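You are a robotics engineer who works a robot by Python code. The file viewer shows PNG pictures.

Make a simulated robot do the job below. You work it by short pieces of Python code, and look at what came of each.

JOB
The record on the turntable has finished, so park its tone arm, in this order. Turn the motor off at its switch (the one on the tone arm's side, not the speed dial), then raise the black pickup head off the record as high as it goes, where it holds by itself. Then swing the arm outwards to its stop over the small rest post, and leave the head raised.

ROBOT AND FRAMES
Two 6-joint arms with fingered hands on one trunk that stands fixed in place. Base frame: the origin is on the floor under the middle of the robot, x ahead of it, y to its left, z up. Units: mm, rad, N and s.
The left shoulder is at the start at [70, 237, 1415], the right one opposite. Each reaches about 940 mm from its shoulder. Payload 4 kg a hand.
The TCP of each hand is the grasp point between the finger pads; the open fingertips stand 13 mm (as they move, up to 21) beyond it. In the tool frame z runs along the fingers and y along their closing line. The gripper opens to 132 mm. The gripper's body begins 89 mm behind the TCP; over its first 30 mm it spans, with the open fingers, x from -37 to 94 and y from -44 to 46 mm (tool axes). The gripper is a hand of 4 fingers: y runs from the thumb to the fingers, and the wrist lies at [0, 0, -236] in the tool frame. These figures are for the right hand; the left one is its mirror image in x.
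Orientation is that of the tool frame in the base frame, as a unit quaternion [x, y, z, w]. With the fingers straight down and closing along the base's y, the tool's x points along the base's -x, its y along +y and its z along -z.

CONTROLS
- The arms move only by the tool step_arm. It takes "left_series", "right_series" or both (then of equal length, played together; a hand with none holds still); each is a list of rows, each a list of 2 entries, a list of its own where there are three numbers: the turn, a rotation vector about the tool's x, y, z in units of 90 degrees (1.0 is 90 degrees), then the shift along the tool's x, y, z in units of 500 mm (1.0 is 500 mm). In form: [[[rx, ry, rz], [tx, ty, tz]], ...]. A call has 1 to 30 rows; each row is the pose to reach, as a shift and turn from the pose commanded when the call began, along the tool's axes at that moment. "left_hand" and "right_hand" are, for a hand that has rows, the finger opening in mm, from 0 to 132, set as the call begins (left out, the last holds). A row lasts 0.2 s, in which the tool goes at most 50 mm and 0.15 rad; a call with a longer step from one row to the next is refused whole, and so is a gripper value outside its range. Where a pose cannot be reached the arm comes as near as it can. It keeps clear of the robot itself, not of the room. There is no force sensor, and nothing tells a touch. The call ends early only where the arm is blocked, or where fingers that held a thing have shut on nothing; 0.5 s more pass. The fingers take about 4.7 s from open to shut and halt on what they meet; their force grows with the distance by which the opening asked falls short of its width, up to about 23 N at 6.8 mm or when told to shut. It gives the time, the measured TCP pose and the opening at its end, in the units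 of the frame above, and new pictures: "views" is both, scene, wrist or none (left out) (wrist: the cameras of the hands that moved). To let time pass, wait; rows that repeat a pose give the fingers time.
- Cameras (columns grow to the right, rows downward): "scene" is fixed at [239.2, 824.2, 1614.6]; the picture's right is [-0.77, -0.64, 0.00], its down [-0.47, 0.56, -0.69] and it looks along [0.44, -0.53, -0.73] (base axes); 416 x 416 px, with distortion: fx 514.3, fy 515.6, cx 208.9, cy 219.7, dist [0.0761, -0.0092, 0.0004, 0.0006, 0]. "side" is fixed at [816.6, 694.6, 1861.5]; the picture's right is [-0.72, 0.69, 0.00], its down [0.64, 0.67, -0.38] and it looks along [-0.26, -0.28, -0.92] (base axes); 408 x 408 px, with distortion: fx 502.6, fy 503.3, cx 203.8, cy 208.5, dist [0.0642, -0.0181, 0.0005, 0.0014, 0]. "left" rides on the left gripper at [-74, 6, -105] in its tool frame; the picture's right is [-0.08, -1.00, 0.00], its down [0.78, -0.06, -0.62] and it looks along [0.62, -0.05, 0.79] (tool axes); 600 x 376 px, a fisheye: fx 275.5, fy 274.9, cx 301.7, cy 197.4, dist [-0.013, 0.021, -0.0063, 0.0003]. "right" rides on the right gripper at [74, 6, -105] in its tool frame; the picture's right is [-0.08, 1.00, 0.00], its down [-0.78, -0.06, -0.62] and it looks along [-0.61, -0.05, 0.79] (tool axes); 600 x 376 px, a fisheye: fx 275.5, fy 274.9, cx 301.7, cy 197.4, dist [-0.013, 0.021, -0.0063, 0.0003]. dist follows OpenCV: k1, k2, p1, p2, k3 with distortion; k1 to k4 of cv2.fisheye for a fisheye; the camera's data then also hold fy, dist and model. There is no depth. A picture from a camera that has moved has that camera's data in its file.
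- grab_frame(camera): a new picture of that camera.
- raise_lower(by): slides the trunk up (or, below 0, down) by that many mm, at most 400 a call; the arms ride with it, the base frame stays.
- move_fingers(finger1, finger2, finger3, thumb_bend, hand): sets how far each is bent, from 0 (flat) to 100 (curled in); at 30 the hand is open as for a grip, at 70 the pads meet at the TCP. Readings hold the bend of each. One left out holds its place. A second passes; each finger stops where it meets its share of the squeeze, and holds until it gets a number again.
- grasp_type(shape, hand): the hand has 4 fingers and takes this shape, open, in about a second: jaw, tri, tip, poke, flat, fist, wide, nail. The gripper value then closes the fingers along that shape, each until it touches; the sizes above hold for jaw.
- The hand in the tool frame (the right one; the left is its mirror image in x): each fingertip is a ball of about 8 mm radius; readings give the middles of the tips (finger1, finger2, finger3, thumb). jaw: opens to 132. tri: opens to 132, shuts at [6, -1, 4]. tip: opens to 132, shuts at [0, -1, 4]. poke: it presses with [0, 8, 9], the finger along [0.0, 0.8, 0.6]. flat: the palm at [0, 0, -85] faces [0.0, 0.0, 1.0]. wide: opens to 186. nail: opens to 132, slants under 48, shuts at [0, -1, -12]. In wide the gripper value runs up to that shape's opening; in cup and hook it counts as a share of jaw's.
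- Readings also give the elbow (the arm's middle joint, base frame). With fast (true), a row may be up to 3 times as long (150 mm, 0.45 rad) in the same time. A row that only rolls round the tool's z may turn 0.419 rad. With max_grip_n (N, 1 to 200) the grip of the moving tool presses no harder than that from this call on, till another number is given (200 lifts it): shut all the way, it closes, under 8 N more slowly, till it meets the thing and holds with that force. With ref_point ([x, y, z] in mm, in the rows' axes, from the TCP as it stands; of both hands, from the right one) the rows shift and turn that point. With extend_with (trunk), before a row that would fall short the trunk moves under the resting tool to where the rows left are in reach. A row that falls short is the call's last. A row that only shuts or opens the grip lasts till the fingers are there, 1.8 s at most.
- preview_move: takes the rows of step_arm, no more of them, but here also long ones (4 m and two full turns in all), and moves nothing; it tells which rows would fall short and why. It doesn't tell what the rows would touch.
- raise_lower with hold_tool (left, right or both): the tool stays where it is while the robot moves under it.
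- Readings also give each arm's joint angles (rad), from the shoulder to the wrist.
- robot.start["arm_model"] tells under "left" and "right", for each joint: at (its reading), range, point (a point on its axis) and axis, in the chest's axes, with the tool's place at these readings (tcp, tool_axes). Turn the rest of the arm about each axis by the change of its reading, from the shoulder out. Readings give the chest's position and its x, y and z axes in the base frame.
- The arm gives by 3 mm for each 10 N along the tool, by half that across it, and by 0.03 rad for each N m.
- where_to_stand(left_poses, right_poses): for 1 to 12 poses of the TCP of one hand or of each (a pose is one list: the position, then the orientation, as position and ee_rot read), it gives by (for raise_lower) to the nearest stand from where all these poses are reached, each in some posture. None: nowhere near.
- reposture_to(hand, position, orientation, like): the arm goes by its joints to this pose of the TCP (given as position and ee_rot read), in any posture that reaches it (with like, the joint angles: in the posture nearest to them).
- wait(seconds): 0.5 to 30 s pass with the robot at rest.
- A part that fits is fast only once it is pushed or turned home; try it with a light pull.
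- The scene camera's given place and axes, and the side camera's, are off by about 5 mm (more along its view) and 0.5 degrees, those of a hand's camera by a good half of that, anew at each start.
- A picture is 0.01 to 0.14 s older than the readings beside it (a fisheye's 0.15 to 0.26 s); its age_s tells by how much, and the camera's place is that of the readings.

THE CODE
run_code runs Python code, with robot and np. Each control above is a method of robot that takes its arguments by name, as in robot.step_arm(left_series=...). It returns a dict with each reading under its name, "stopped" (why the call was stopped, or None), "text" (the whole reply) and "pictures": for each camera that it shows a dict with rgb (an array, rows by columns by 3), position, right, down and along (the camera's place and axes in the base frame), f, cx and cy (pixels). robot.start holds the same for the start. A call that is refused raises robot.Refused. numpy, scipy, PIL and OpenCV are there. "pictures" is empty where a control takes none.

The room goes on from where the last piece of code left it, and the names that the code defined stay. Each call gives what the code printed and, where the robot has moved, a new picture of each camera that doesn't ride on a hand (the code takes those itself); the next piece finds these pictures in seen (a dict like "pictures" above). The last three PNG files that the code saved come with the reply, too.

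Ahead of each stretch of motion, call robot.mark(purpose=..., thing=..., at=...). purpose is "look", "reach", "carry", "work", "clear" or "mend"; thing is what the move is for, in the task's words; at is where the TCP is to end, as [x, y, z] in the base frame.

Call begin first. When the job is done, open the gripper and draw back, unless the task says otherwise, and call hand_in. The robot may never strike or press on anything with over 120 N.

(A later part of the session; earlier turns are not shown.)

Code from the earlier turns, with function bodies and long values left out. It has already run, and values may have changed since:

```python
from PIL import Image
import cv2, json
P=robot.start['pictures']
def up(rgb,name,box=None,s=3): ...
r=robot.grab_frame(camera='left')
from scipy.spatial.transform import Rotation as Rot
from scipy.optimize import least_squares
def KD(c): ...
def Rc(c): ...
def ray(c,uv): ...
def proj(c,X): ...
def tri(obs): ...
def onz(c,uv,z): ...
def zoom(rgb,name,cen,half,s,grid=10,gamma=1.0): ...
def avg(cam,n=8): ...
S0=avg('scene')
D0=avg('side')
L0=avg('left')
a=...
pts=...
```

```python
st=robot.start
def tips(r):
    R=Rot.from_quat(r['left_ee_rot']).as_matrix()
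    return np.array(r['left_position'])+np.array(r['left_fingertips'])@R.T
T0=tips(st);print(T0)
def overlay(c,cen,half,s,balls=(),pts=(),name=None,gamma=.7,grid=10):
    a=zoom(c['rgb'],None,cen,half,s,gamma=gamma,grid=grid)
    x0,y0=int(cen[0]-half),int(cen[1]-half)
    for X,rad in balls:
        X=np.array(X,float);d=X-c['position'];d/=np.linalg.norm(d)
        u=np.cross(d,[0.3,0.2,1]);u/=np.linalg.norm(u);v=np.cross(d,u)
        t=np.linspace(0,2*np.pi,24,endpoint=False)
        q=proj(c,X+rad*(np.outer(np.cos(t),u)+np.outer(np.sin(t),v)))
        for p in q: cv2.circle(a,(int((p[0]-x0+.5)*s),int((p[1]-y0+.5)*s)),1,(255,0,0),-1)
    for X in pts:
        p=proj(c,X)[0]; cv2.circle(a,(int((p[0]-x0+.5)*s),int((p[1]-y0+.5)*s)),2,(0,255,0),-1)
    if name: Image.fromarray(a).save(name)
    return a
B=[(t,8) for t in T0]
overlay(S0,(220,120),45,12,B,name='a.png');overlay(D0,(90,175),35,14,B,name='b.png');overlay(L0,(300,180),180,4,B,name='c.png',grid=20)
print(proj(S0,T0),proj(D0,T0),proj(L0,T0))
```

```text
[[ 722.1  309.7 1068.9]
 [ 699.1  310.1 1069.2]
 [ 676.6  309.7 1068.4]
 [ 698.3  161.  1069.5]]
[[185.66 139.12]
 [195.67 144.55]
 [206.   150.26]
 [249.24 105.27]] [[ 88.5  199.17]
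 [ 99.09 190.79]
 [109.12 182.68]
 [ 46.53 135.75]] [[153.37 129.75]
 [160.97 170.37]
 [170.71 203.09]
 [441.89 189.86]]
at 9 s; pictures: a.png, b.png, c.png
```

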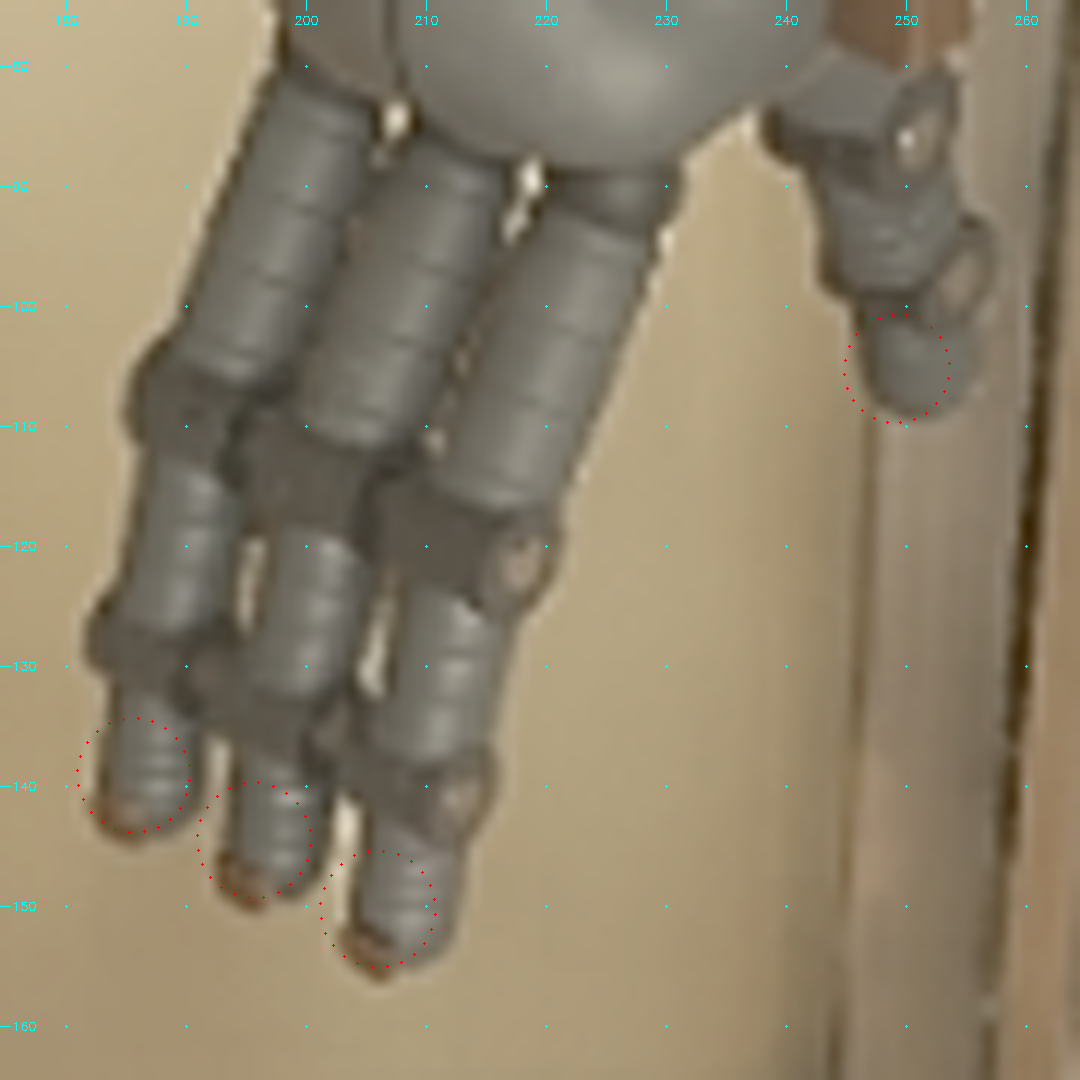

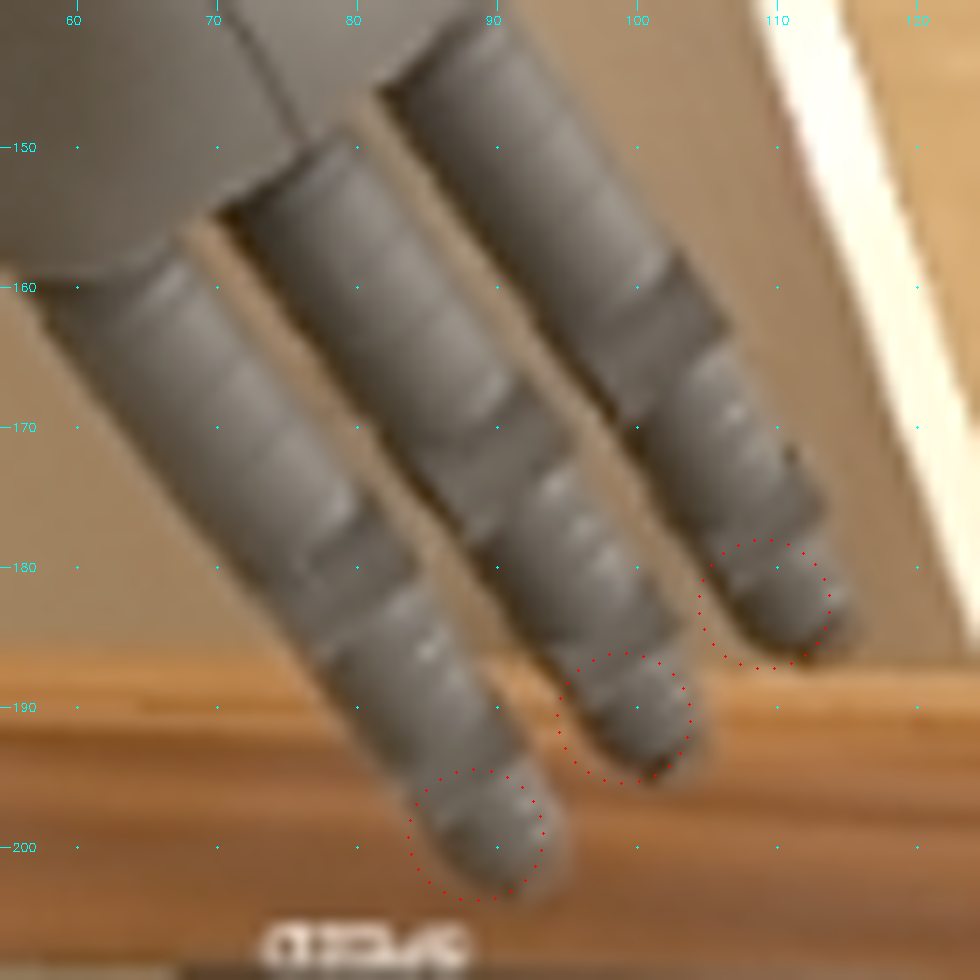

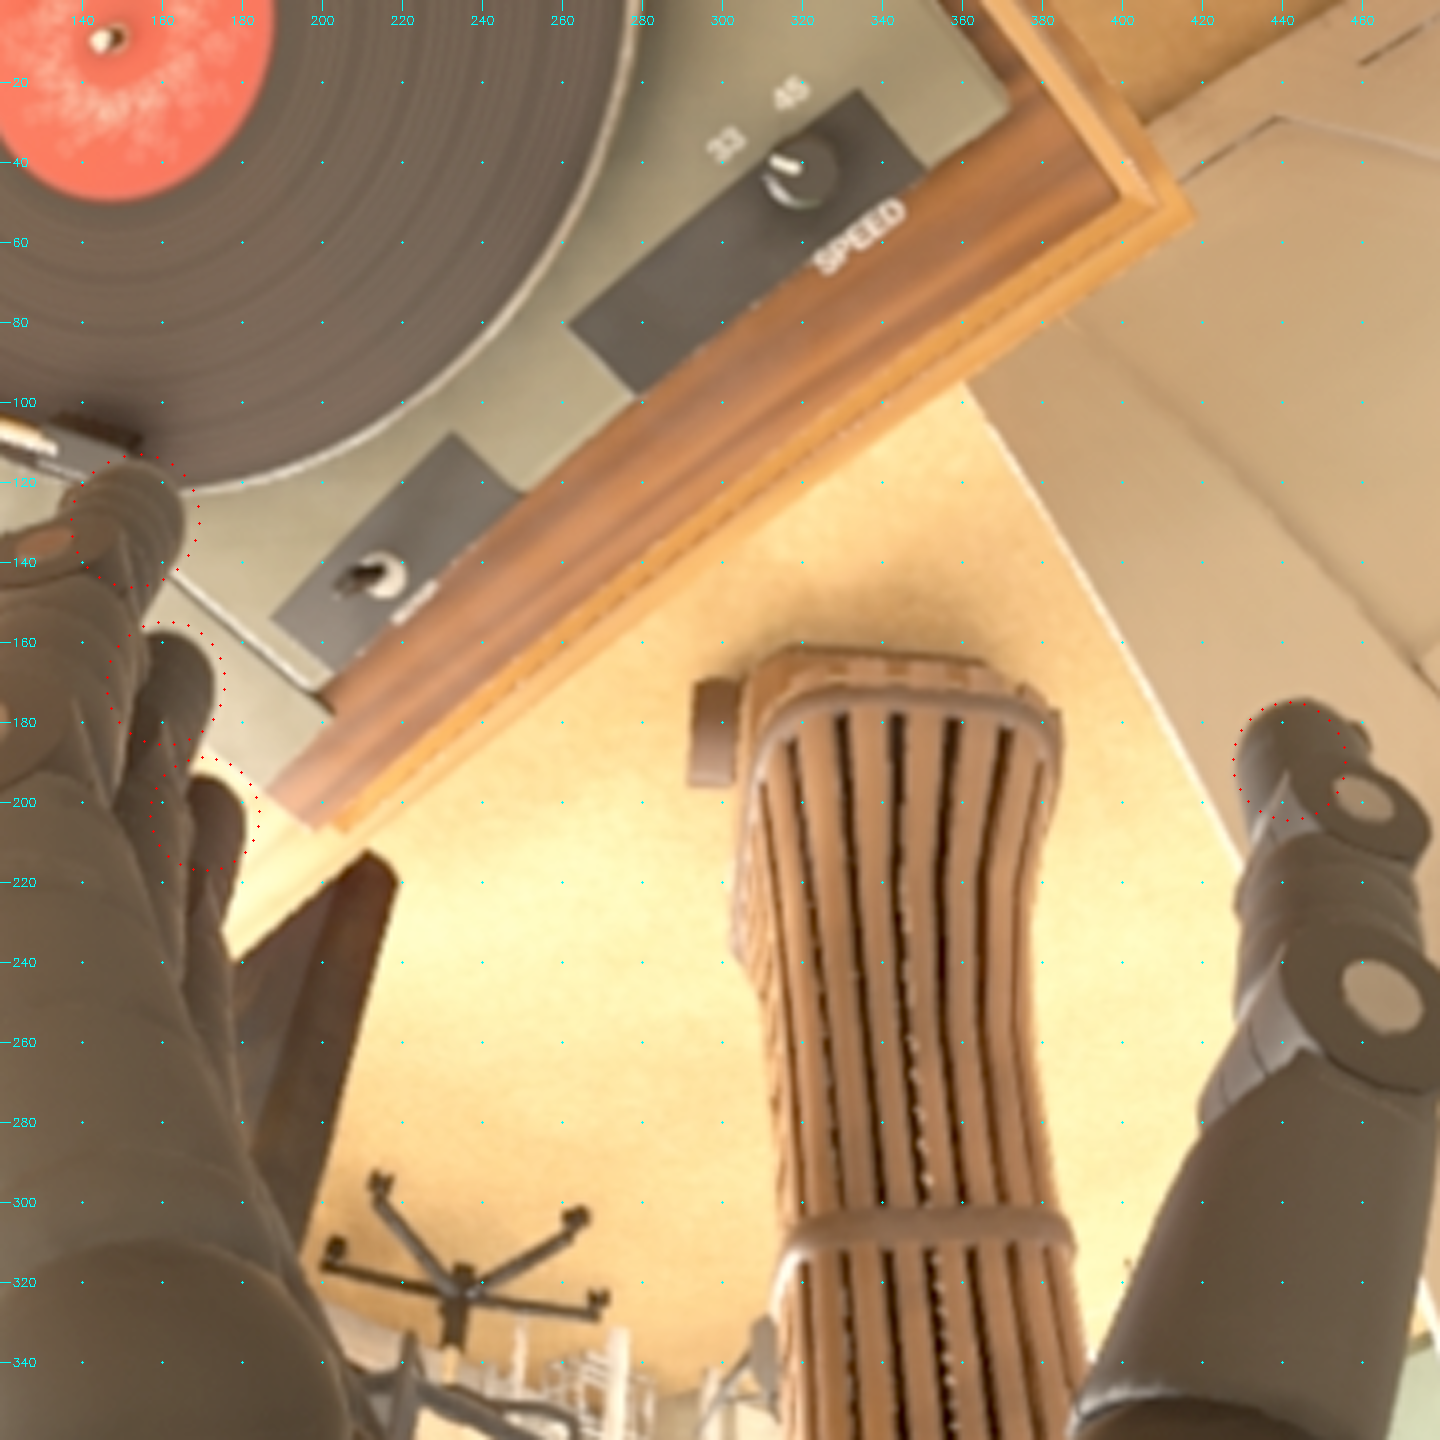

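```python
def zp(x0,y0,s): return lambda X,Y:(x0+X/s-.5,y0+Y/s-.5)
zs,zd,zl=zp(30,150,5),zp(18,183,6),zp(140,0,6)
CAM={'S':S0,'D':D0,'L0':L0}
OBS={
'sw_is':{'S':zs(929,527),'D':zd(753,254),'L0':zl(558,646)},
'sw_os':{'S':zs(1013,520),'D':zd(757,170),'L0':zl(668,742)},
'sw_ia':{'S':zs(958,757),'D':zd(1045,263),'L0':zl(286,928)},
'sw_oa':{'S':zs(1048,752),'D':zd(1047,180),'L0':zl(383,1010)},
'sp_if':{'S':zs(889,226),'D':zd(287,239),'L0':zl(1167,131)},
'sp_of':{'S':zs(968,222),'D':zd(298,157),'L0':zl(1274,258)},
'sp_in':{'S':zs(915,428),'D':zd(609,250),'L0':zl(731,487)},
'sp_on':{'S':zs(997,424),'D':zd(617,166),'L0':zl(836,595)},
'spindle':{'S':zs(487,432),'D':zd(607,681),'L0':zl(30,62)},
'ab_fi':{'S':zs(1100,822),'D':zd(1116,155),'L0':zl(383,1074)},
'ab_fo':{'S':zs(1122,970),'D':zd(1272,158)},
'swbase':{'S':(228.2,278.3),'D':(169.7,217.4),'L0':(215.3,143.2)},
'swtip':{'S':(223,270.5),'D':(169,218),'L0':(205.5,146.5)},
'tubeend':{'S':(165.3,274.8),'D':(174.3,262),'L0':(133.5,112)},
'pivtop':{'S':(42,329.5),'D':(217.3,366.7)},
'posttop':{'S':(161,324.5),'D':(219.6,270)},
'headFR':{'S':(179.6,271.5),'D':(172,249.8)},
'headFL':{'S':(175.5,266.3),'D':(166.2,252),'L0':(151.5,112.5)},
'headBR':{'S':(162.3,280),'D':(178.7,264),'L0':(128.5,115.3)},
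}
KNOWN=[]
for t in T0: KNOWN.append(('S',t,proj(S0,t)[0]+[1.5,0],1.0))
for t in T0[:3]: KNOWN.append(('D',t,proj(D0,t)[0]+[1.4,-.5],1.0))
for t in T0: KNOWN.append(('L0',t,proj(L0,t)[0]+[-.5,.5],3.0))
PLANE=['sw_is','sw_os','sw_ia','sw_oa','sp_if','sp_of','sp_in','sp_on']
def corr(c,p):
    R=Rc(c); R2=Rot.from_rotvec(p[3:]).as_matrix()@R
    d=dict(c); d['position']=np.array(c['position'])+R.T@p[:3]; d['right'],d['down'],d['along']=R2; return d
def BA():
    global PAR,X3
    names=list(OBS); X0=[tri([(CAM[k],uv) for k,uv in OBS[n].items()])[0] for n in names]
    Ls=[k for k in CAM if k[0]=='L']
    def cams(x):
        o={'S':corr(CAM['S'],x[0:6]),'D':corr(CAM['D'],x[6:12])}
        for i,k in enumerate(Ls): o[k]=corr(CAM[k],x[12:18]+x[18+6*i:24+6*i])
        return o
    n0=18+6*len(Ls)
    def f(x):
        C=cams(x);X=dict(zip(names,x[n0:].reshape(-1,3)));r=[]
        for n in names:
            for k,uv in OBS[n].items(): r+=list((proj(C[k],X[n])[0]-uv)/(0.4 if k in 'SD' else .7))
        for k,t,uv,s in KNOWN: r+=list((proj(C[k],t)[0]-uv)/s)
        sg=np.array([3,3,6,.005,.005,.005])
        r+=list(x[0:6]/sg)+list(x[6:12]/sg)+list(x[12:18]/(sg*.55))
        for i in range(len(Ls)): r+=list(x[18+6*i:24+6*i]/np.array([.4,.4,.4,.001,.001,.001]))
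        z=np.array([X[n][2] for n in PLANE]); r+=list((z-z.mean())/.4)
        return np.array(r)
    x0=np.r_[np.zeros(n0),np.ravel(X0)]
    s=least_squares(f,x0,loss='soft_l1',x_scale=np.r_[np.tile([1,1,1,.002,.002,.002],3+len(Ls)),np.ones(3*len(names))])
    PAR={'S':s.x[:6],'D':s.x[6:12],'L':s.x[12:18]};X3=dict(zip(names,s.x[n0:].reshape(-1,3)))
    C=cams(s.x)
    for k,v in PAR.items(): print(k,v[:3],np.degrees(v[3:]))
    for n in names: print(n,X3[n],{k:(proj(C[k],X3[n])[0]-uv).round(1).tolist() for k,uv in OBS[n].items()})
    return C
C=BA()
# label and platter circles
def redc(c):
    a=c['rgb'].astype(int); m=((a[...,0]>140)&(a[...,0]>1.9*a[...,1])&(a[...,2]>0.55*a[...,1])).astype(np.uint8)
    cs,_=cv2.findContours(cv2.morphologyEx(m,cv2.MORPH_CLOSE,np.ones((3,3))),cv2.RETR_EXTERNAL,cv2.CHAIN_APPROX_NONE)
    p=proj(c,X3['spindle'])[0]
    cc=max([k for k in cs if np.linalg.norm(k[:,0].mean(0)-p)<40],key=cv2.contourArea)[:,0]
    cc=cv2.convexHull(cc)[:,0]
    return [q for q in cc if q[1]>2]
def fitcirc(E,x0):
    def f(x): return [np.linalg.norm(onz(c,uv,x[2])[:2]-x[:2])-x[3] for c,uv in E]
    s=least_squares(f,x0,loss='soft_l1');return s.x,np.std(s.fun)
E=[(C[k],q) for k in C for q in redc(C[k])]
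print('label',fitcirc(E,[770,425,855,50]))
E=[(C['S'],zs(*p)) for p in [(880,450),(830,600),(700,705),(600,755),(420,782),(250,742),(130,640),(90,510)]]+[(C['D'],zd(*p)) for p in [(1063,690),(1035,530),(157,730),(580,1165),(300,1055),(880,1040),(220,510)]]+[(C['L0'],zl(*p)) for p in [(828,30),(790,200),(700,390),(560,555),(400,668),(240,727)]]
print('rim',fitcirc(E,[770,425,855,150]))
```

```text
S [-0.77  0.06  5.99] [-0.07  0.19 -0.32]
D [  0.21   0.39 -10.45] [-0.05 -0.01  0.44]
L [ 0.22 -0.23  0.45] [ 0.02 -0.03 -0.05]
sw_is [647.62 324.63 832.49] {'S': [-0.1, 0.3], 'D': [-0.1, 0.0], 'L0': [0.5, 0.1]}
sw_os [624.77 300.34 832.41] {'S': [-0.0, 0.1], 'D': [-0.1, -0.0], 'L0': [0.1, 0.1]}
sw_ia [571.82 400.5  832.44] {'S': [-0.1, 0.2], 'D': [-0.1, -0.1], 'L0': [0.2, 0.1]}
sw_oa [548.45 377.32 832.34] {'S': [-0.0, -0.1], 'D': [0.2, -0.1], 'L0': [-0.0, -0.1]}
sp_if [768.36 203.85 832.46] {'S': [0.2, 0.1], 'D': [-0.1, 0.3], 'L0': [0.1, 0.1]}
sp_of [744.55 179.7  832.32] {'S': [-0.2, -0.1], 'D': [0.0, -0.2], 'L0': [-0.2, 0.0]}
sp_in [685.17 287.21 832.36] {'S': [0.0, -0.0], 'D': [-0.1, 0.1], 'L0': [-0.2, 0.2]}
sp_on [661.47 263.83 832.3 ] {'S': [-0.0, -0.3], 'D': [0.0, 0.1], 'L0': [-0.2, 0.3]}
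spindle [787.86 420.88 872.26] {'S': [-0.0, 0.0], 'D': [0.1, -0.1], 'L0': [-0.0, -0.3]}
ab_fi [520.08 383.81 821.65] {'S': [-0.3, 0.1], 'D': [-0.1, -0.2], 'L0': [0.3, 0.2]}
ab_fo [478.65 425.8  821.87] {'S': [0.1, -0.1], 'D': [0.1, 0.2]}
swbase [592.88 352.83 833.91] {'S': [0.0, -0.1], 'D': [0.2, 0.0], 'L0': [0.1, -0.2]}
swtip [600.16 360.04 858.18] {'S': [-0.1, 0.1], 'D': [-0.0, -0.3], 'L0': [-0.1, -0.2]}
tubeend [661.77 447.3  882.09] {'S': [-0.2, 0.0], 'D': [-0.0, -0.1], 'L0': [0.2, 0.2]}
pivtop [738.71 653.28 883.55] {'S': [-0.0, 0.0], 'D': [-0.0, -0.0]}
posttop [603.58 520.36 870.05] {'S': [-0.1, 0.1], 'D': [-0.1, -0.1]}
headFR [647.73 424.64 880.63] {'S': [0.0, -0.0], 'D': [0.0, 0.0]}
headFL [660.13 420.71 881.8 ] {'S': [0.4, -0.1], 'D': [0.0, 0.3], 'L0': [-0.3, -0.1]}
headBR [658.   457.39 881.22] {'S': [0.4, -0.2], 'D': [0.3, 0.3], 'L0': [-0.1, -0.4]}
label (array([787.36, 420.78, 863.4 ,  49.69]), np.float64(0.6934166699041691))
rim (array([787.36, 420.38, 861.46, 150.7 ]), np.float64(1.0332708270350168))
at 9 s; pictures: none, as the robot has not moved
```

```python
print('tube at hub',tri([(C['S'],(48.7,328.7)),(C['D'],(215.8,361.3))]))
print('head bottom BR',tri([(C['S'],(164.3,283.5)),(C['D'],(178.5,265))]))
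for z in (866,868,870,872): print(z,proj(C['S'],[*X3['headBR'][:2],z]),proj(C['L0'],[*X3['headFL'][:2],z]))
R0=Rot.from_quat([0,1,0,0])
def Ryaw(deg): return Rot.from_euler('z',deg,degrees=True)*R0
CMD=[np.array([699.2,236.5,1074.3]),R0]
def rows_of(poses):
    p0,r0=CMD
    return [[list(map(float,(r0.inv()*r).as_rotvec()/(np.pi/2))),list(map(float,r0.inv().apply(np.array(p)-p0)/500))] for p,r in poses]
def go(poses,**kw):
    global last
    last=robot.step_arm(left_series=rows_of(poses),**kw)
    CMD[0],CMD[1]=np.array(poses[-1][0],float),poses[-1][1]
    print('stopped',last['stopped'],'t',last['t'],'cmd',CMD[0],'meas',last['left_position'],'err',np.array(last['left_position'])-CMD[0],'rot err',np.degrees((Rot.from_quat(last['left_ee_rot'])*CMD[1].inv()).as_rotvec()),'grip',last['left_grip_width'])
    print(' tips',last['left_fingertips'],'joints',last['left_joint angles'],'chest',last['chest position'])
    return last
BK=np.array([1,1,0])/2**.5; LAT=np.array([-1,1,0])/2**.5
SW=X3['swbase'].copy()
def swp(back,z,lat=1): return np.r_[(SW+BK*back+LAT*lat)[:2],z]
test=[(swp(27,930),Ryaw(45)),(swp(27,858),Ryaw(45)),(swp(0,858),Ryaw(45)),(swp(10,910),Ryaw(45)),([658,437,925],Ryaw(69.5)),([658,437,878],Ryaw(69.5)),([664,455,970],Ryaw(69.5)),([588,502,970],Ryaw(45)),([588,502,1050],Ryaw(45))]
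print(robot.preview_move(left_series=rows_of(test))['text'])
print(robot.where_to_stand(left_poses=[list(map(float,np.r_[p,r.as_quat()])) for p,r in test])['text'])
up(robot.start['pictures']['right']['rgb'],'a.png',None,2)
```

```text
tube at hub (array([733.87, 644.52, 880.07]), [[0.2, -0.1], [0.1, 0.1]])
head bottom BR (array([657.69, 454.82, 868.13]), [[0.1, -0.1], [0.0, 0.1]])
866 [[163.35 284.99]] [[156.69 107.92]]
868 [[163.27 284.31]] [[156.01 108.47]]
870 [[163.19 283.63]] [[155.34 109.02]]
872 [[163.11 282.96]] [[154.66 109.58]]
every row is in reach
left fingertips at the last pose, as now bent (base frame): [[551.0, 571.0, 1046.0], [535.0, 555.0, 1046.0], [519.0, 538.0, 1046.0], [641.0, 449.0, 1047.0]]
by: -100.0
at 11 s; pictures: scene, side, a.png
```

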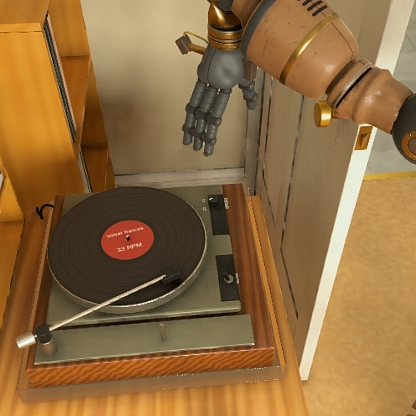

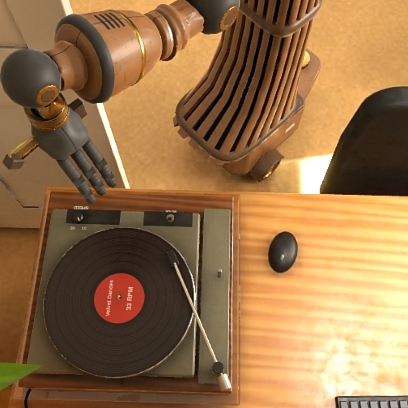

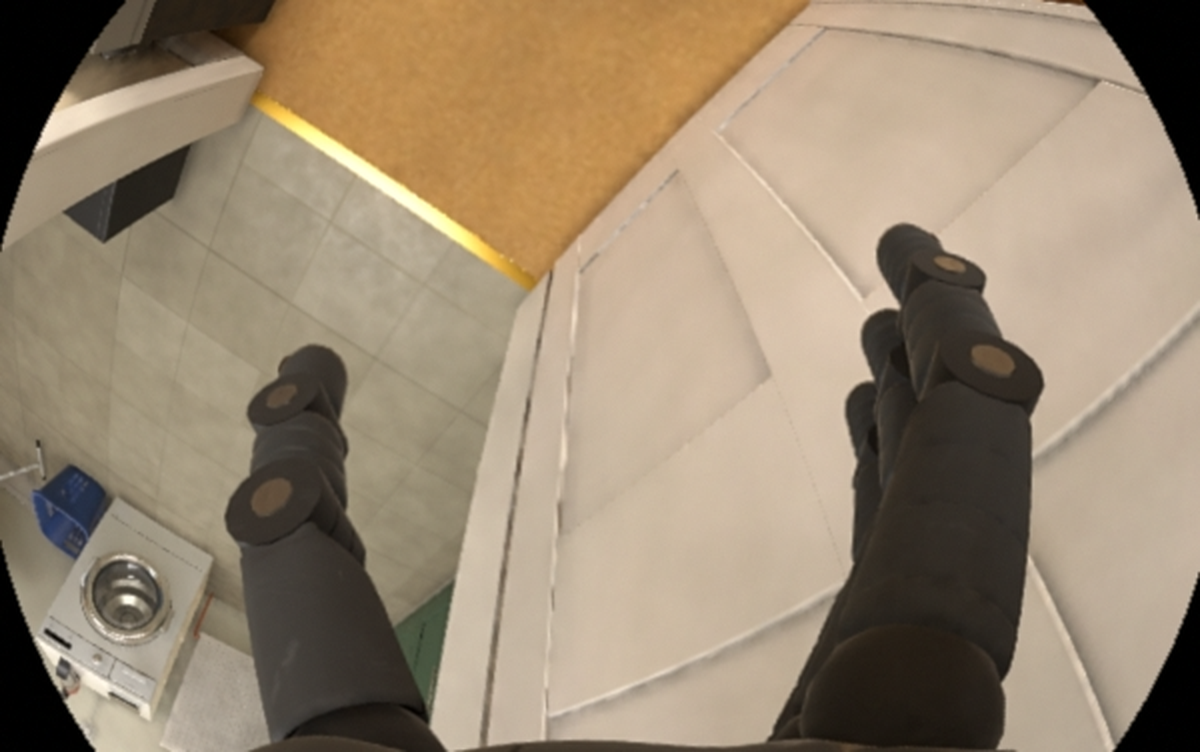

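```python
from scipy.interpolate import CubicSpline
def ease(n):
    t=np.arange(1,n+1)/n; return t*t*(3-2*t)
def bez(P,s):
    P=[np.array(p,float) for p in P]
    while len(P)>1: P=[a*(1-s)+b*s for a,b in zip(P[:-1],P[1:])]
    return P[0]
H=swp(27,930)
robot.mark(purpose='reach',thing='motor switch',at=[float(v) for v in swp(27,858)])
r=robot.grasp_type(shape='tip',hand='left'); print(r['left_fingertips'])
p0=CMD[0].copy()
poses=[(bez([p0,H+[0,0,80],H],s),Ryaw(45*s)) for s in ease(17)]
r=go(poses,left_hand=0,views='both')
L1=avg('left',4)
up(L1['rgb'],'a.png',None,2)
```

```text
[[-23.3, 100.1, -10.2], [0.1, 73.8, 4.9], [22.5, 100.2, -9.9], [-0.6, -75.9, 2.8]]
stopped None t 16.4 cmd [611.26 372.62 930.  ] meas [611.6, 372.8, 929.7] err [ 0.34  0.18 -0.3 ] rot err [-0.06 -0.15 -0.33] grip 43.9
 tips [[-23.0, 101.8, -11.9], [-0.2, 25.2, 5.3], [23.1, 101.7, -11.9], [0.0, -37.6, 3.6]] joints [0.529, 0.272, 0.0, 1.22, 0.239, -1.758, 2.26] chest [1.1, -0.1, 1414.5]
at 17 s; pictures: scene, side, a.png
```

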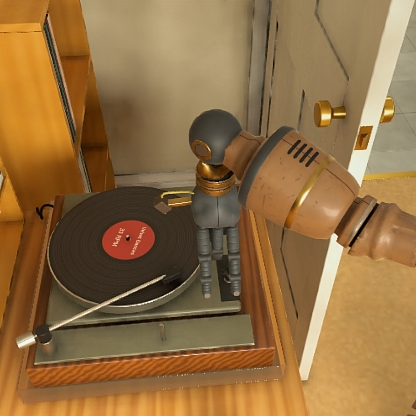

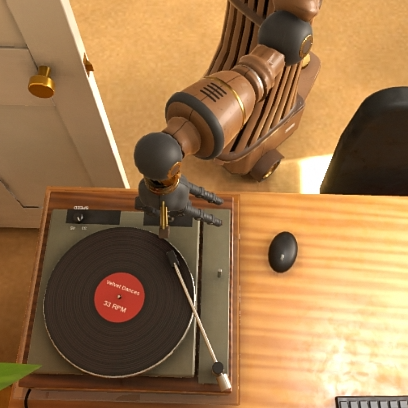

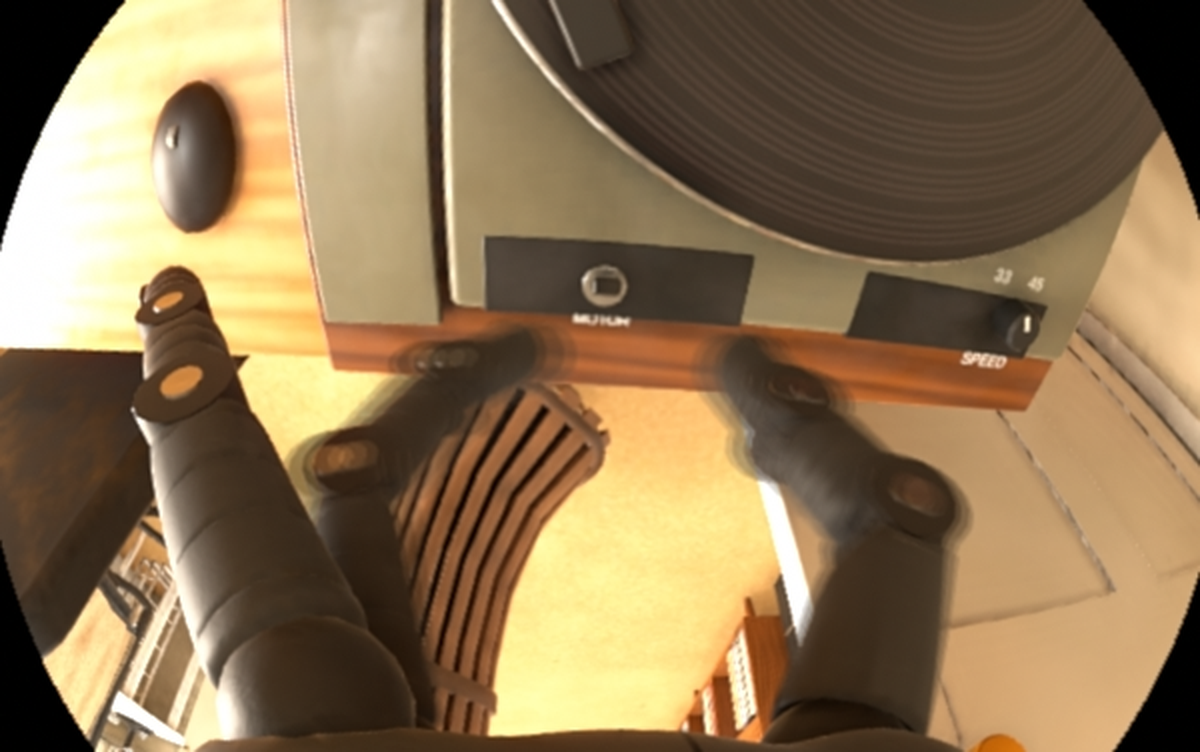

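```python
r=robot.grab_frame(camera='left');print(r['text'][:900])
Ln=r['pictures']['left']
c=corr(L1,PAR['L'])
overlay(c,(310,143),75,9,pts=list(X3.values()),name='a.png')
a=np.hstack([overlay(c,(297,25),30,10,pts=list(X3.values())),overlay(c,(470,155),60,5,pts=list(X3.values()))]);Image.fromarray(a).save('b.png')
up(Ln['rgb'],'c.png',None,2)
```

```text
taken
at 20 s; pictures: a.png, b.png, c.png
```

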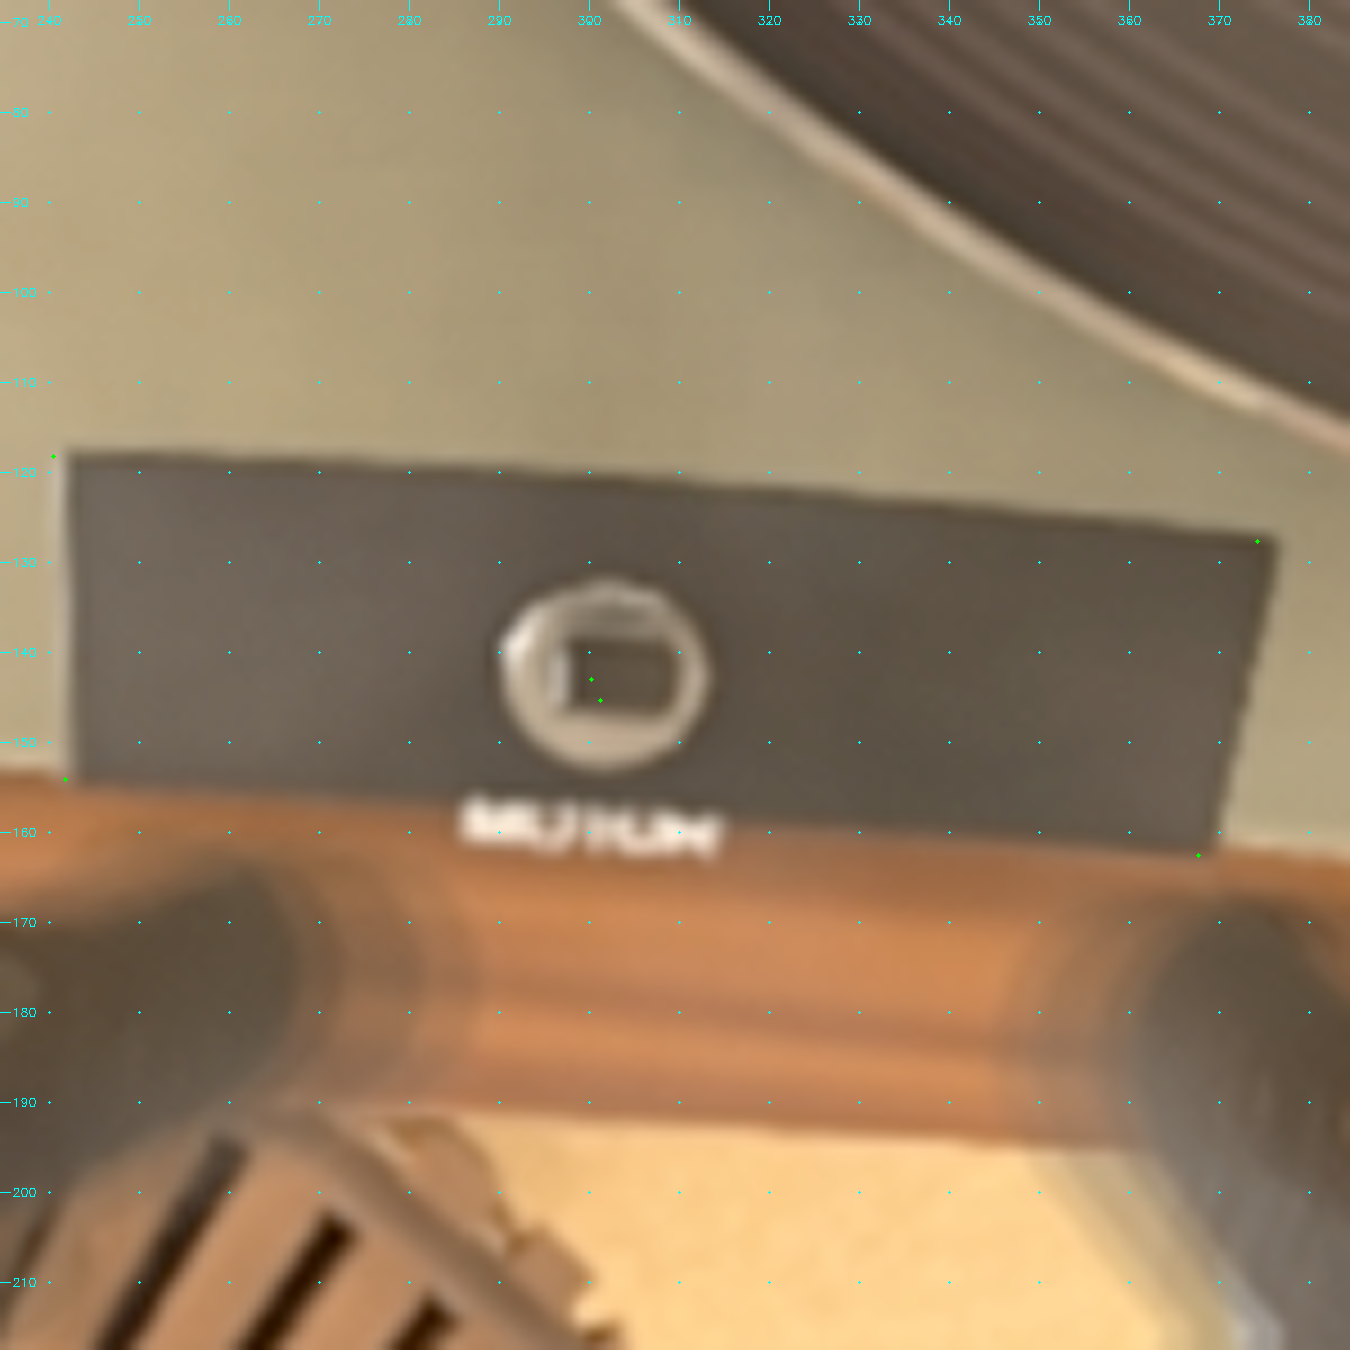

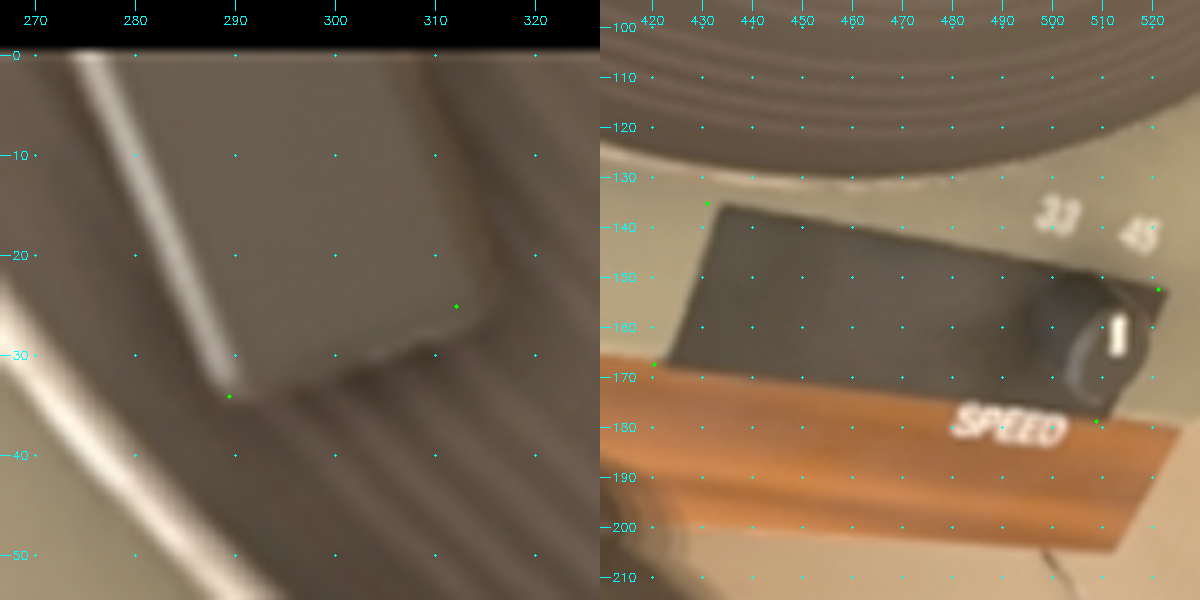

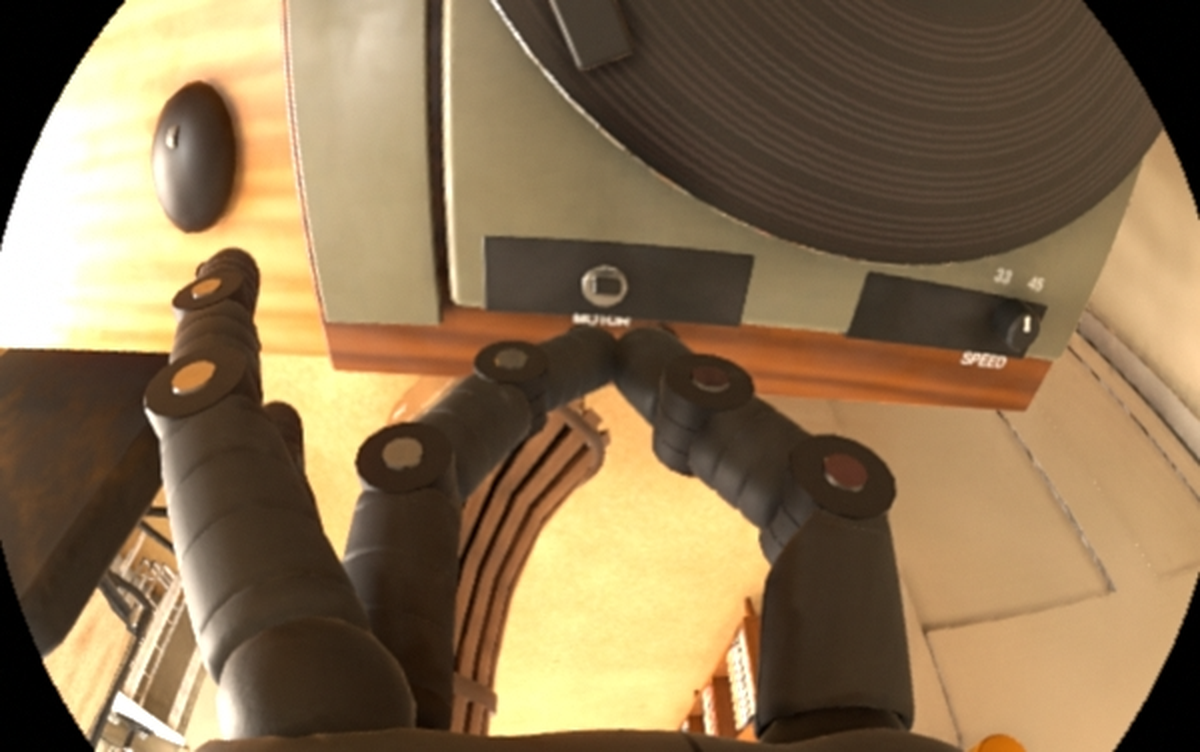

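```python
CAM['L1']=L1
for n,uv in {'sw_is':(376.7,127.2),'sw_os':(369.6,162.3),'sw_ia':(241.7,117.7),'sw_oa':(242.6,154.3),'sp_in':(433.6,135.3),'sp_on':(422.8,167.5),'sp_if':(523.5,152.5),'sp_of':(511,178.5),'swbase':(301.7,142.6),'swtip':(303.2,142.7),'headFR':(289.7,34.8),'headFL':(314.5,26.8)}.items(): OBS[n]['L1']=uv
C=BA()
print({k:v for k,v in r.items() if k not in('pictures','text')})
Rm=Rot.from_quat(last['left_ee_rot']);pm=np.array(last['left_position'])
c=corr(Ln,PAR['L'])
overlay(c,(310,185),60,9,balls=[(pm+Rm.apply([0,8,5]),8),(pm+Rm.apply([0,-10,4]),8)],pts=[pm+Rm.apply([0,y,4]) for y in(-5,0,5)],name='a.png')
d=X3['swtip']-X3['swbase'];print(d@BK,d@LAT,d[2])
```

```text
S [-0.17  0.52 10.13] [-0.15  0.26 -0.38]
D [ 0.16 -0.32 -6.74] [-0.01  0.03  0.44]
L [ 0.02 -0.26  0.79] [ 0.03  0.08 -0.06]
sw_is [648.46 324.95 834.38] {'S': [-0.2, 0.2], 'D': [-0.2, 0.1], 'L0': [0.4, -0.1], 'L1': [-0.2, 0.2]}
sw_os [625.57 300.87 834.28] {'S': [-0.1, 0.1], 'D': [-0.1, 0.0], 'L0': [-0.0, 0.0], 'L1': [-0.0, 0.2]}
sw_ia [572.86 400.61 834.32] {'S': [-0.2, 0.1], 'D': [-0.1, -0.0], 'L0': [0.1, 0.1], 'L1': [0.0, 0.2]}
sw_oa [549.39 377.53 834.26] {'S': [-0.0, -0.1], 'D': [0.3, -0.1], 'L0': [-0.1, 0.1], 'L1': [0.2, -0.1]}
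sp_if [768.42 204.71 834.4 ] {'S': [0.2, 0.1], 'D': [-0.2, 0.3], 'L0': [0.1, -0.1], 'L1': [-0.3, 0.0]}
sp_of [744.82 180.82 834.23] {'S': [-0.2, -0.2], 'D': [-0.0, -0.2], 'L0': [-0.3, -0.2], 'L1': [-0.3, 0.3]}
sp_in [685.71 287.58 834.28] {'S': [0.1, -0.1], 'D': [-0.2, 0.0], 'L0': [-0.2, 0.2], 'L1': [-0.3, -0.1]}
sp_on [662.16 264.35 834.23] {'S': [-0.0, -0.4], 'D': [-0.0, 0.1], 'L0': [-0.1, 0.2], 'L1': [-0.3, -0.0]}
spindle [787.77 420.57 873.74] {'S': [0.0, 0.1], 'D': [0.0, -0.1], 'L0': [-0.1, -0.2]}
ab_fi [521.33 383.88 823.4 ] {'S': [-0.3, 0.1], 'D': [-0.0, -0.2], 'L0': [0.3, 0.2]}
ab_fo [480.11 425.62 823.53] {'S': [0.1, -0.1], 'D': [0.1, 0.2]}
swbase [593.73 353.12 835.53] {'S': [-0.0, -0.1], 'D': [0.3, 0.1], 'L0': [0.1, -0.2], 'L1': [0.1, 0.1]}
swtip [601.31 360.38 858.98] {'S': [-0.3, 0.3], 'D': [-0.0, 0.1], 'L0': [-0.1, -0.7], 'L1': [0.0, 1.6]}
tubeend [662.26 446.94 883.48] {'S': [-0.2, 0.0], 'D': [-0.1, -0.1], 'L0': [0.2, 0.2]}
pivtop [738.71 651.89 885.16] {'S': [-0.0, 0.0], 'D': [-0.0, -0.0]}
posttop [604.3  519.65 871.55] {'S': [-0.1, 0.1], 'D': [-0.1, -0.1]}
headFR [647.41 424.61 882.92] {'S': [0.3, 0.0], 'D': [0.4, -0.3], 'L1': [0.2, -0.5]}
headFL [660.11 419.82 882.98] {'S': [0.9, -0.1], 'D': [-0.0, -0.1], 'L0': [0.3, 0.3], 'L1': [-0.0, -0.9]}
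headBR [658.51 456.99 882.63] {'S': [0.4, -0.2], 'D': [0.3, 0.3], 'L0': [-0.1, -0.3]}
{'stopped': None, 'taken': ''}
10.49440222337804 -0.21804495626677903 23.445535542748758
at 20 s; pictures: a.png
```

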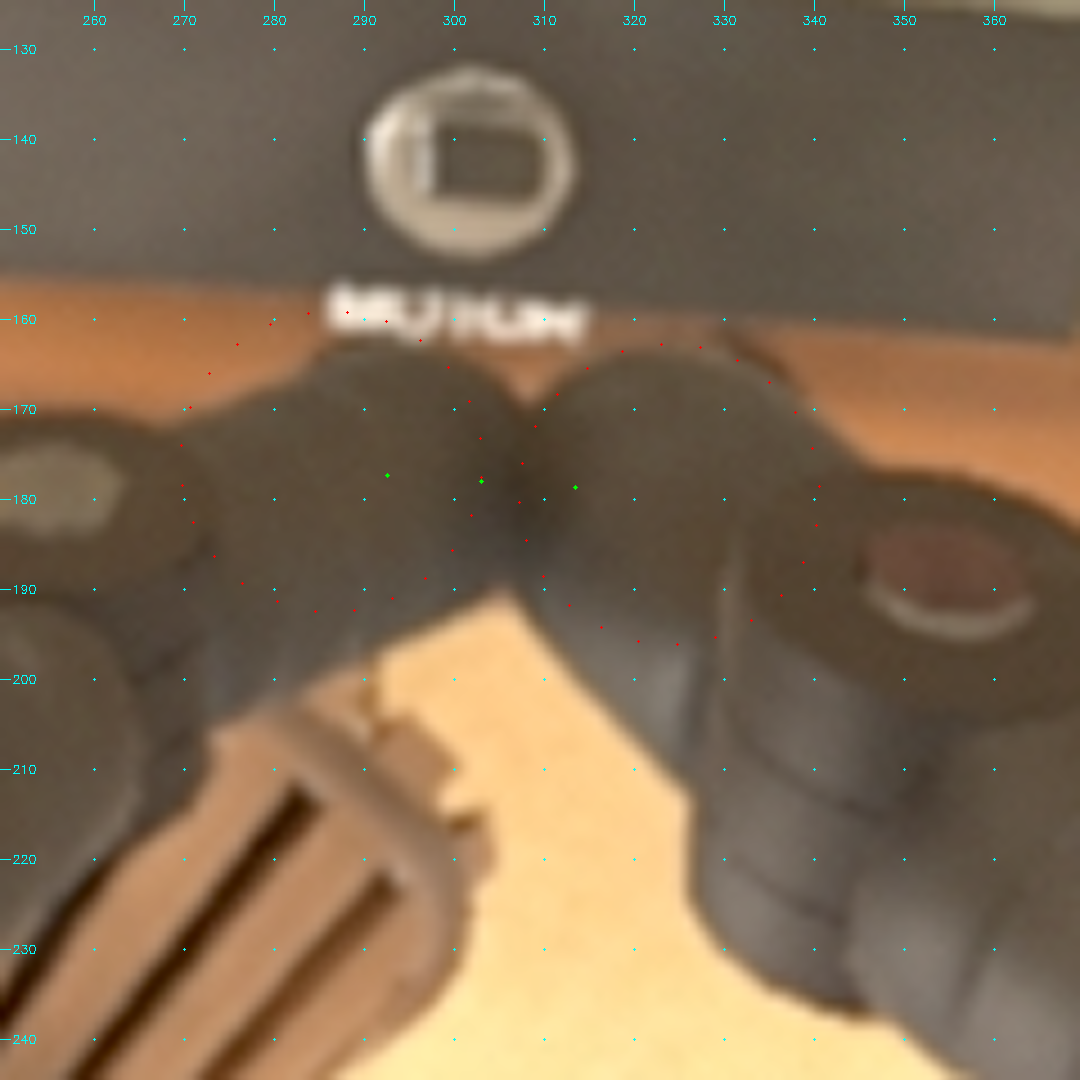

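```python
SW=X3['swbase'].copy()
A=swp(26.5,857.5,2.2); Bp=swp(6,857.5,2.2)
robot.mark(purpose='reach',thing='motor switch',at=[float(v) for v in A])
p0=CMD[0].copy()
go([(p0+(A-p0)*s,Ryaw(45)) for s in ease(7)])
robot.mark(purpose='work',thing='motor switch',at=[float(v) for v in Bp])
r=go([(A+(Bp-A)*s,Ryaw(45)) for s in ease(6)],views='wrist')
L2=avg('left',2)
up(L2['rgb'],'a.png',None,2)
zoom(L2['rgb'],'b.png',(303,200),70,7,gamma=.7)
```

```text
stopped None t 21.8 cmd [610.91 373.41 857.5 ] meas [612.1, 373.1, 857.6] err [ 1.19 -0.31  0.1 ] rot err [-0.06 -0.15 -0.33] grip 0.3
 tips [[-22.9, 90.7, -2.9], [0.5, 3.8, 4.8], [22.6, 90.9, -3.5], [-0.3, -10.1, 3.7]] joints [0.531, 0.244, 0.0, 1.009, 0.211, -1.55, 2.224] chest [1.0, -0.1, 1414.5]
stopped None t 23.3 cmd [596.42 358.91 857.5 ] meas [595.7, 359.3, 857.6] err [-0.72  0.39  0.1 ] rot err [ 0.09 -0.21 -0.33] grip 0.4
 tips [[-22.9, 90.7, -2.9], [0.5, 3.8, 4.8], [22.6, 90.9, -3.5], [-0.3, -10.1, 3.7]] joints [0.466, 0.23, 0.0, 1.117, 0.204, -1.59, 2.253] chest [1.1, -0.1, 1414.5]
at 24 s; pictures: scene, side, a.png, b.png
```

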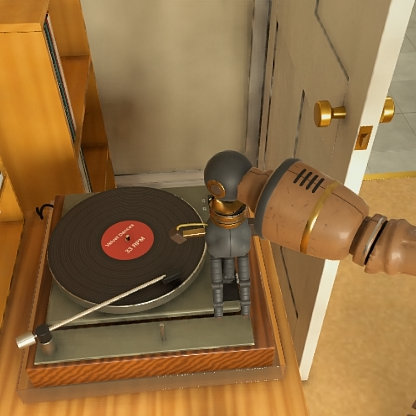

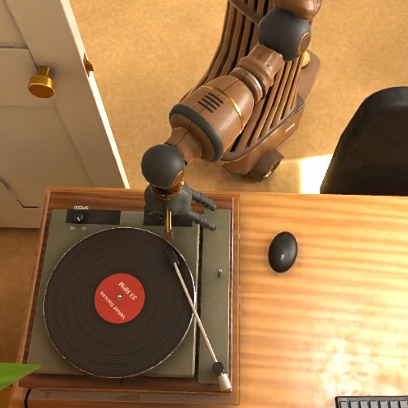

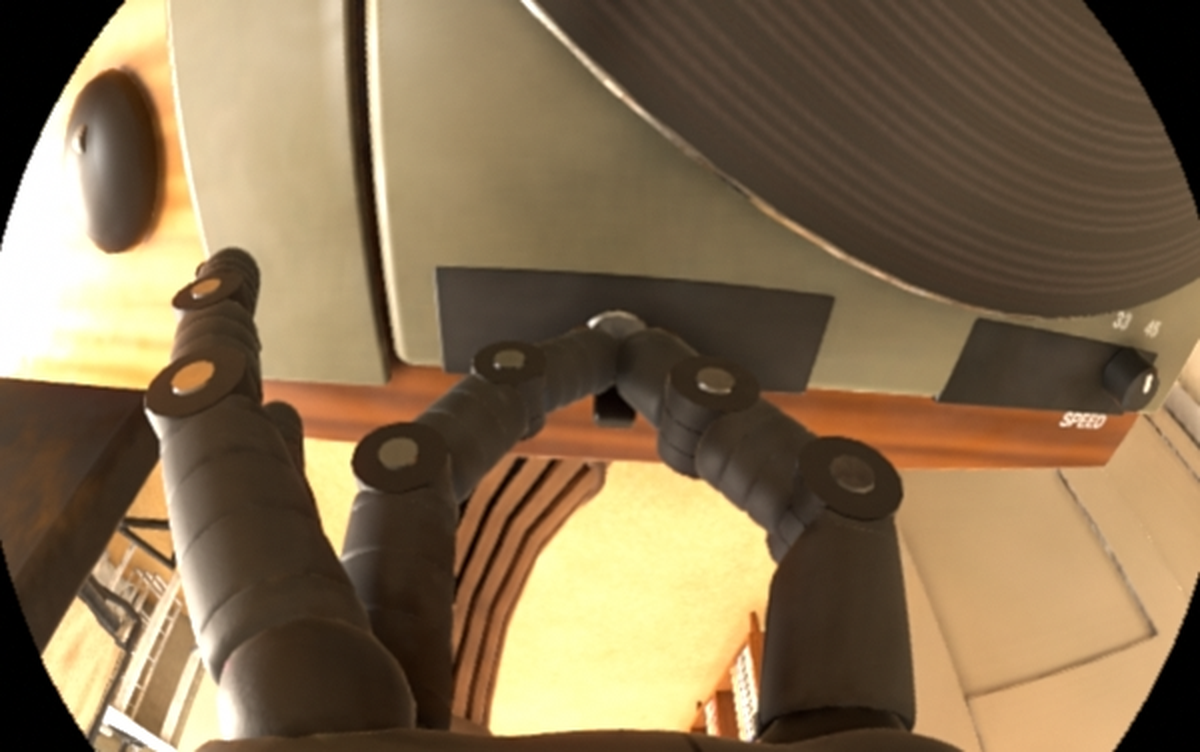

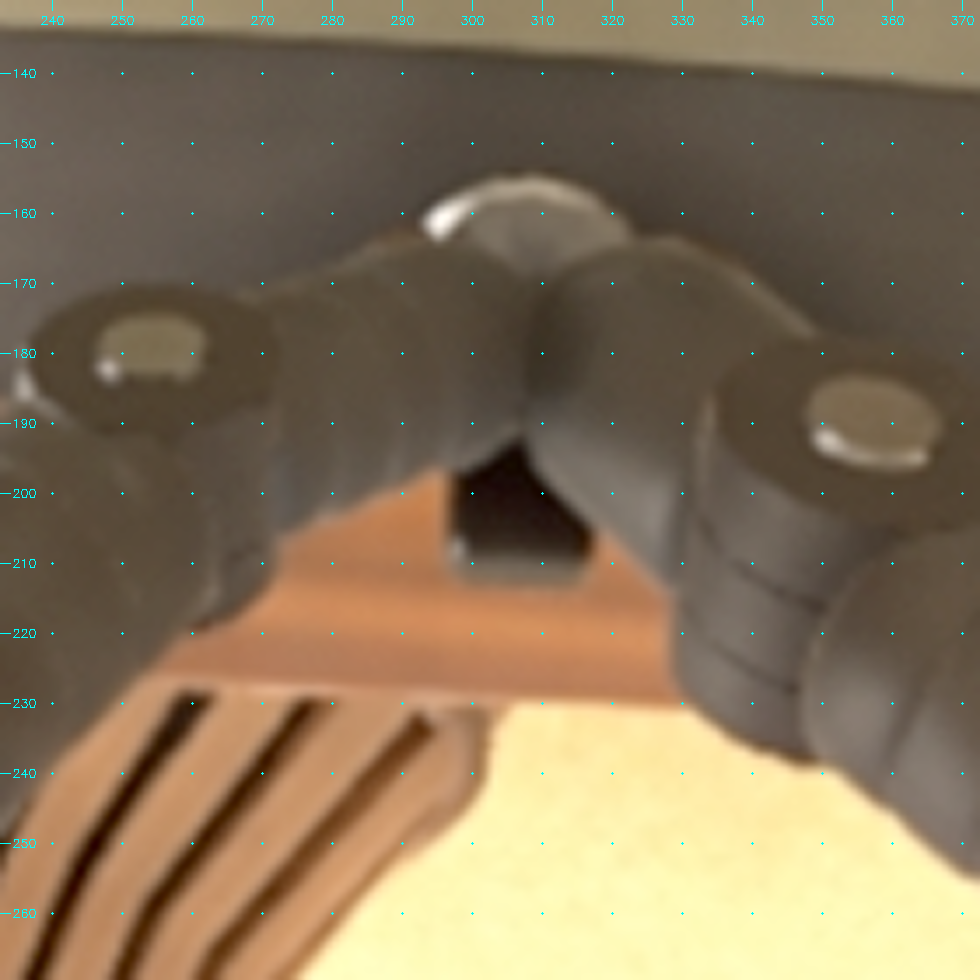

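```python
c=corr(L2,PAR['L'])
for a in (0,-5,-10,-15,-20,-25,-30):
    t=np.radians(a);print(a,proj(c,SW+26*(BK*np.sin(t)+np.array([0,0,np.cos(t)])))[0])
fr=[robot.grab_frame(camera='side')['pictures']['side']['rgb'] for i in range(6)]
Image.fromarray(np.hstack([zoom(f,None,(119,297),28,4,grid=0) for f in [seen['side']['rgb']]+fr])).save('a.png')
```

```text
0 [307.21 200.31]
-5 [306.8 203.9]
-10 [306.4  207.12]
-15 [306.01 209.95]
-20 [305.63 212.37]
-25 [305.27 214.37]
-30 [304.93 215.96]
at 27 s; pictures: a.png
```

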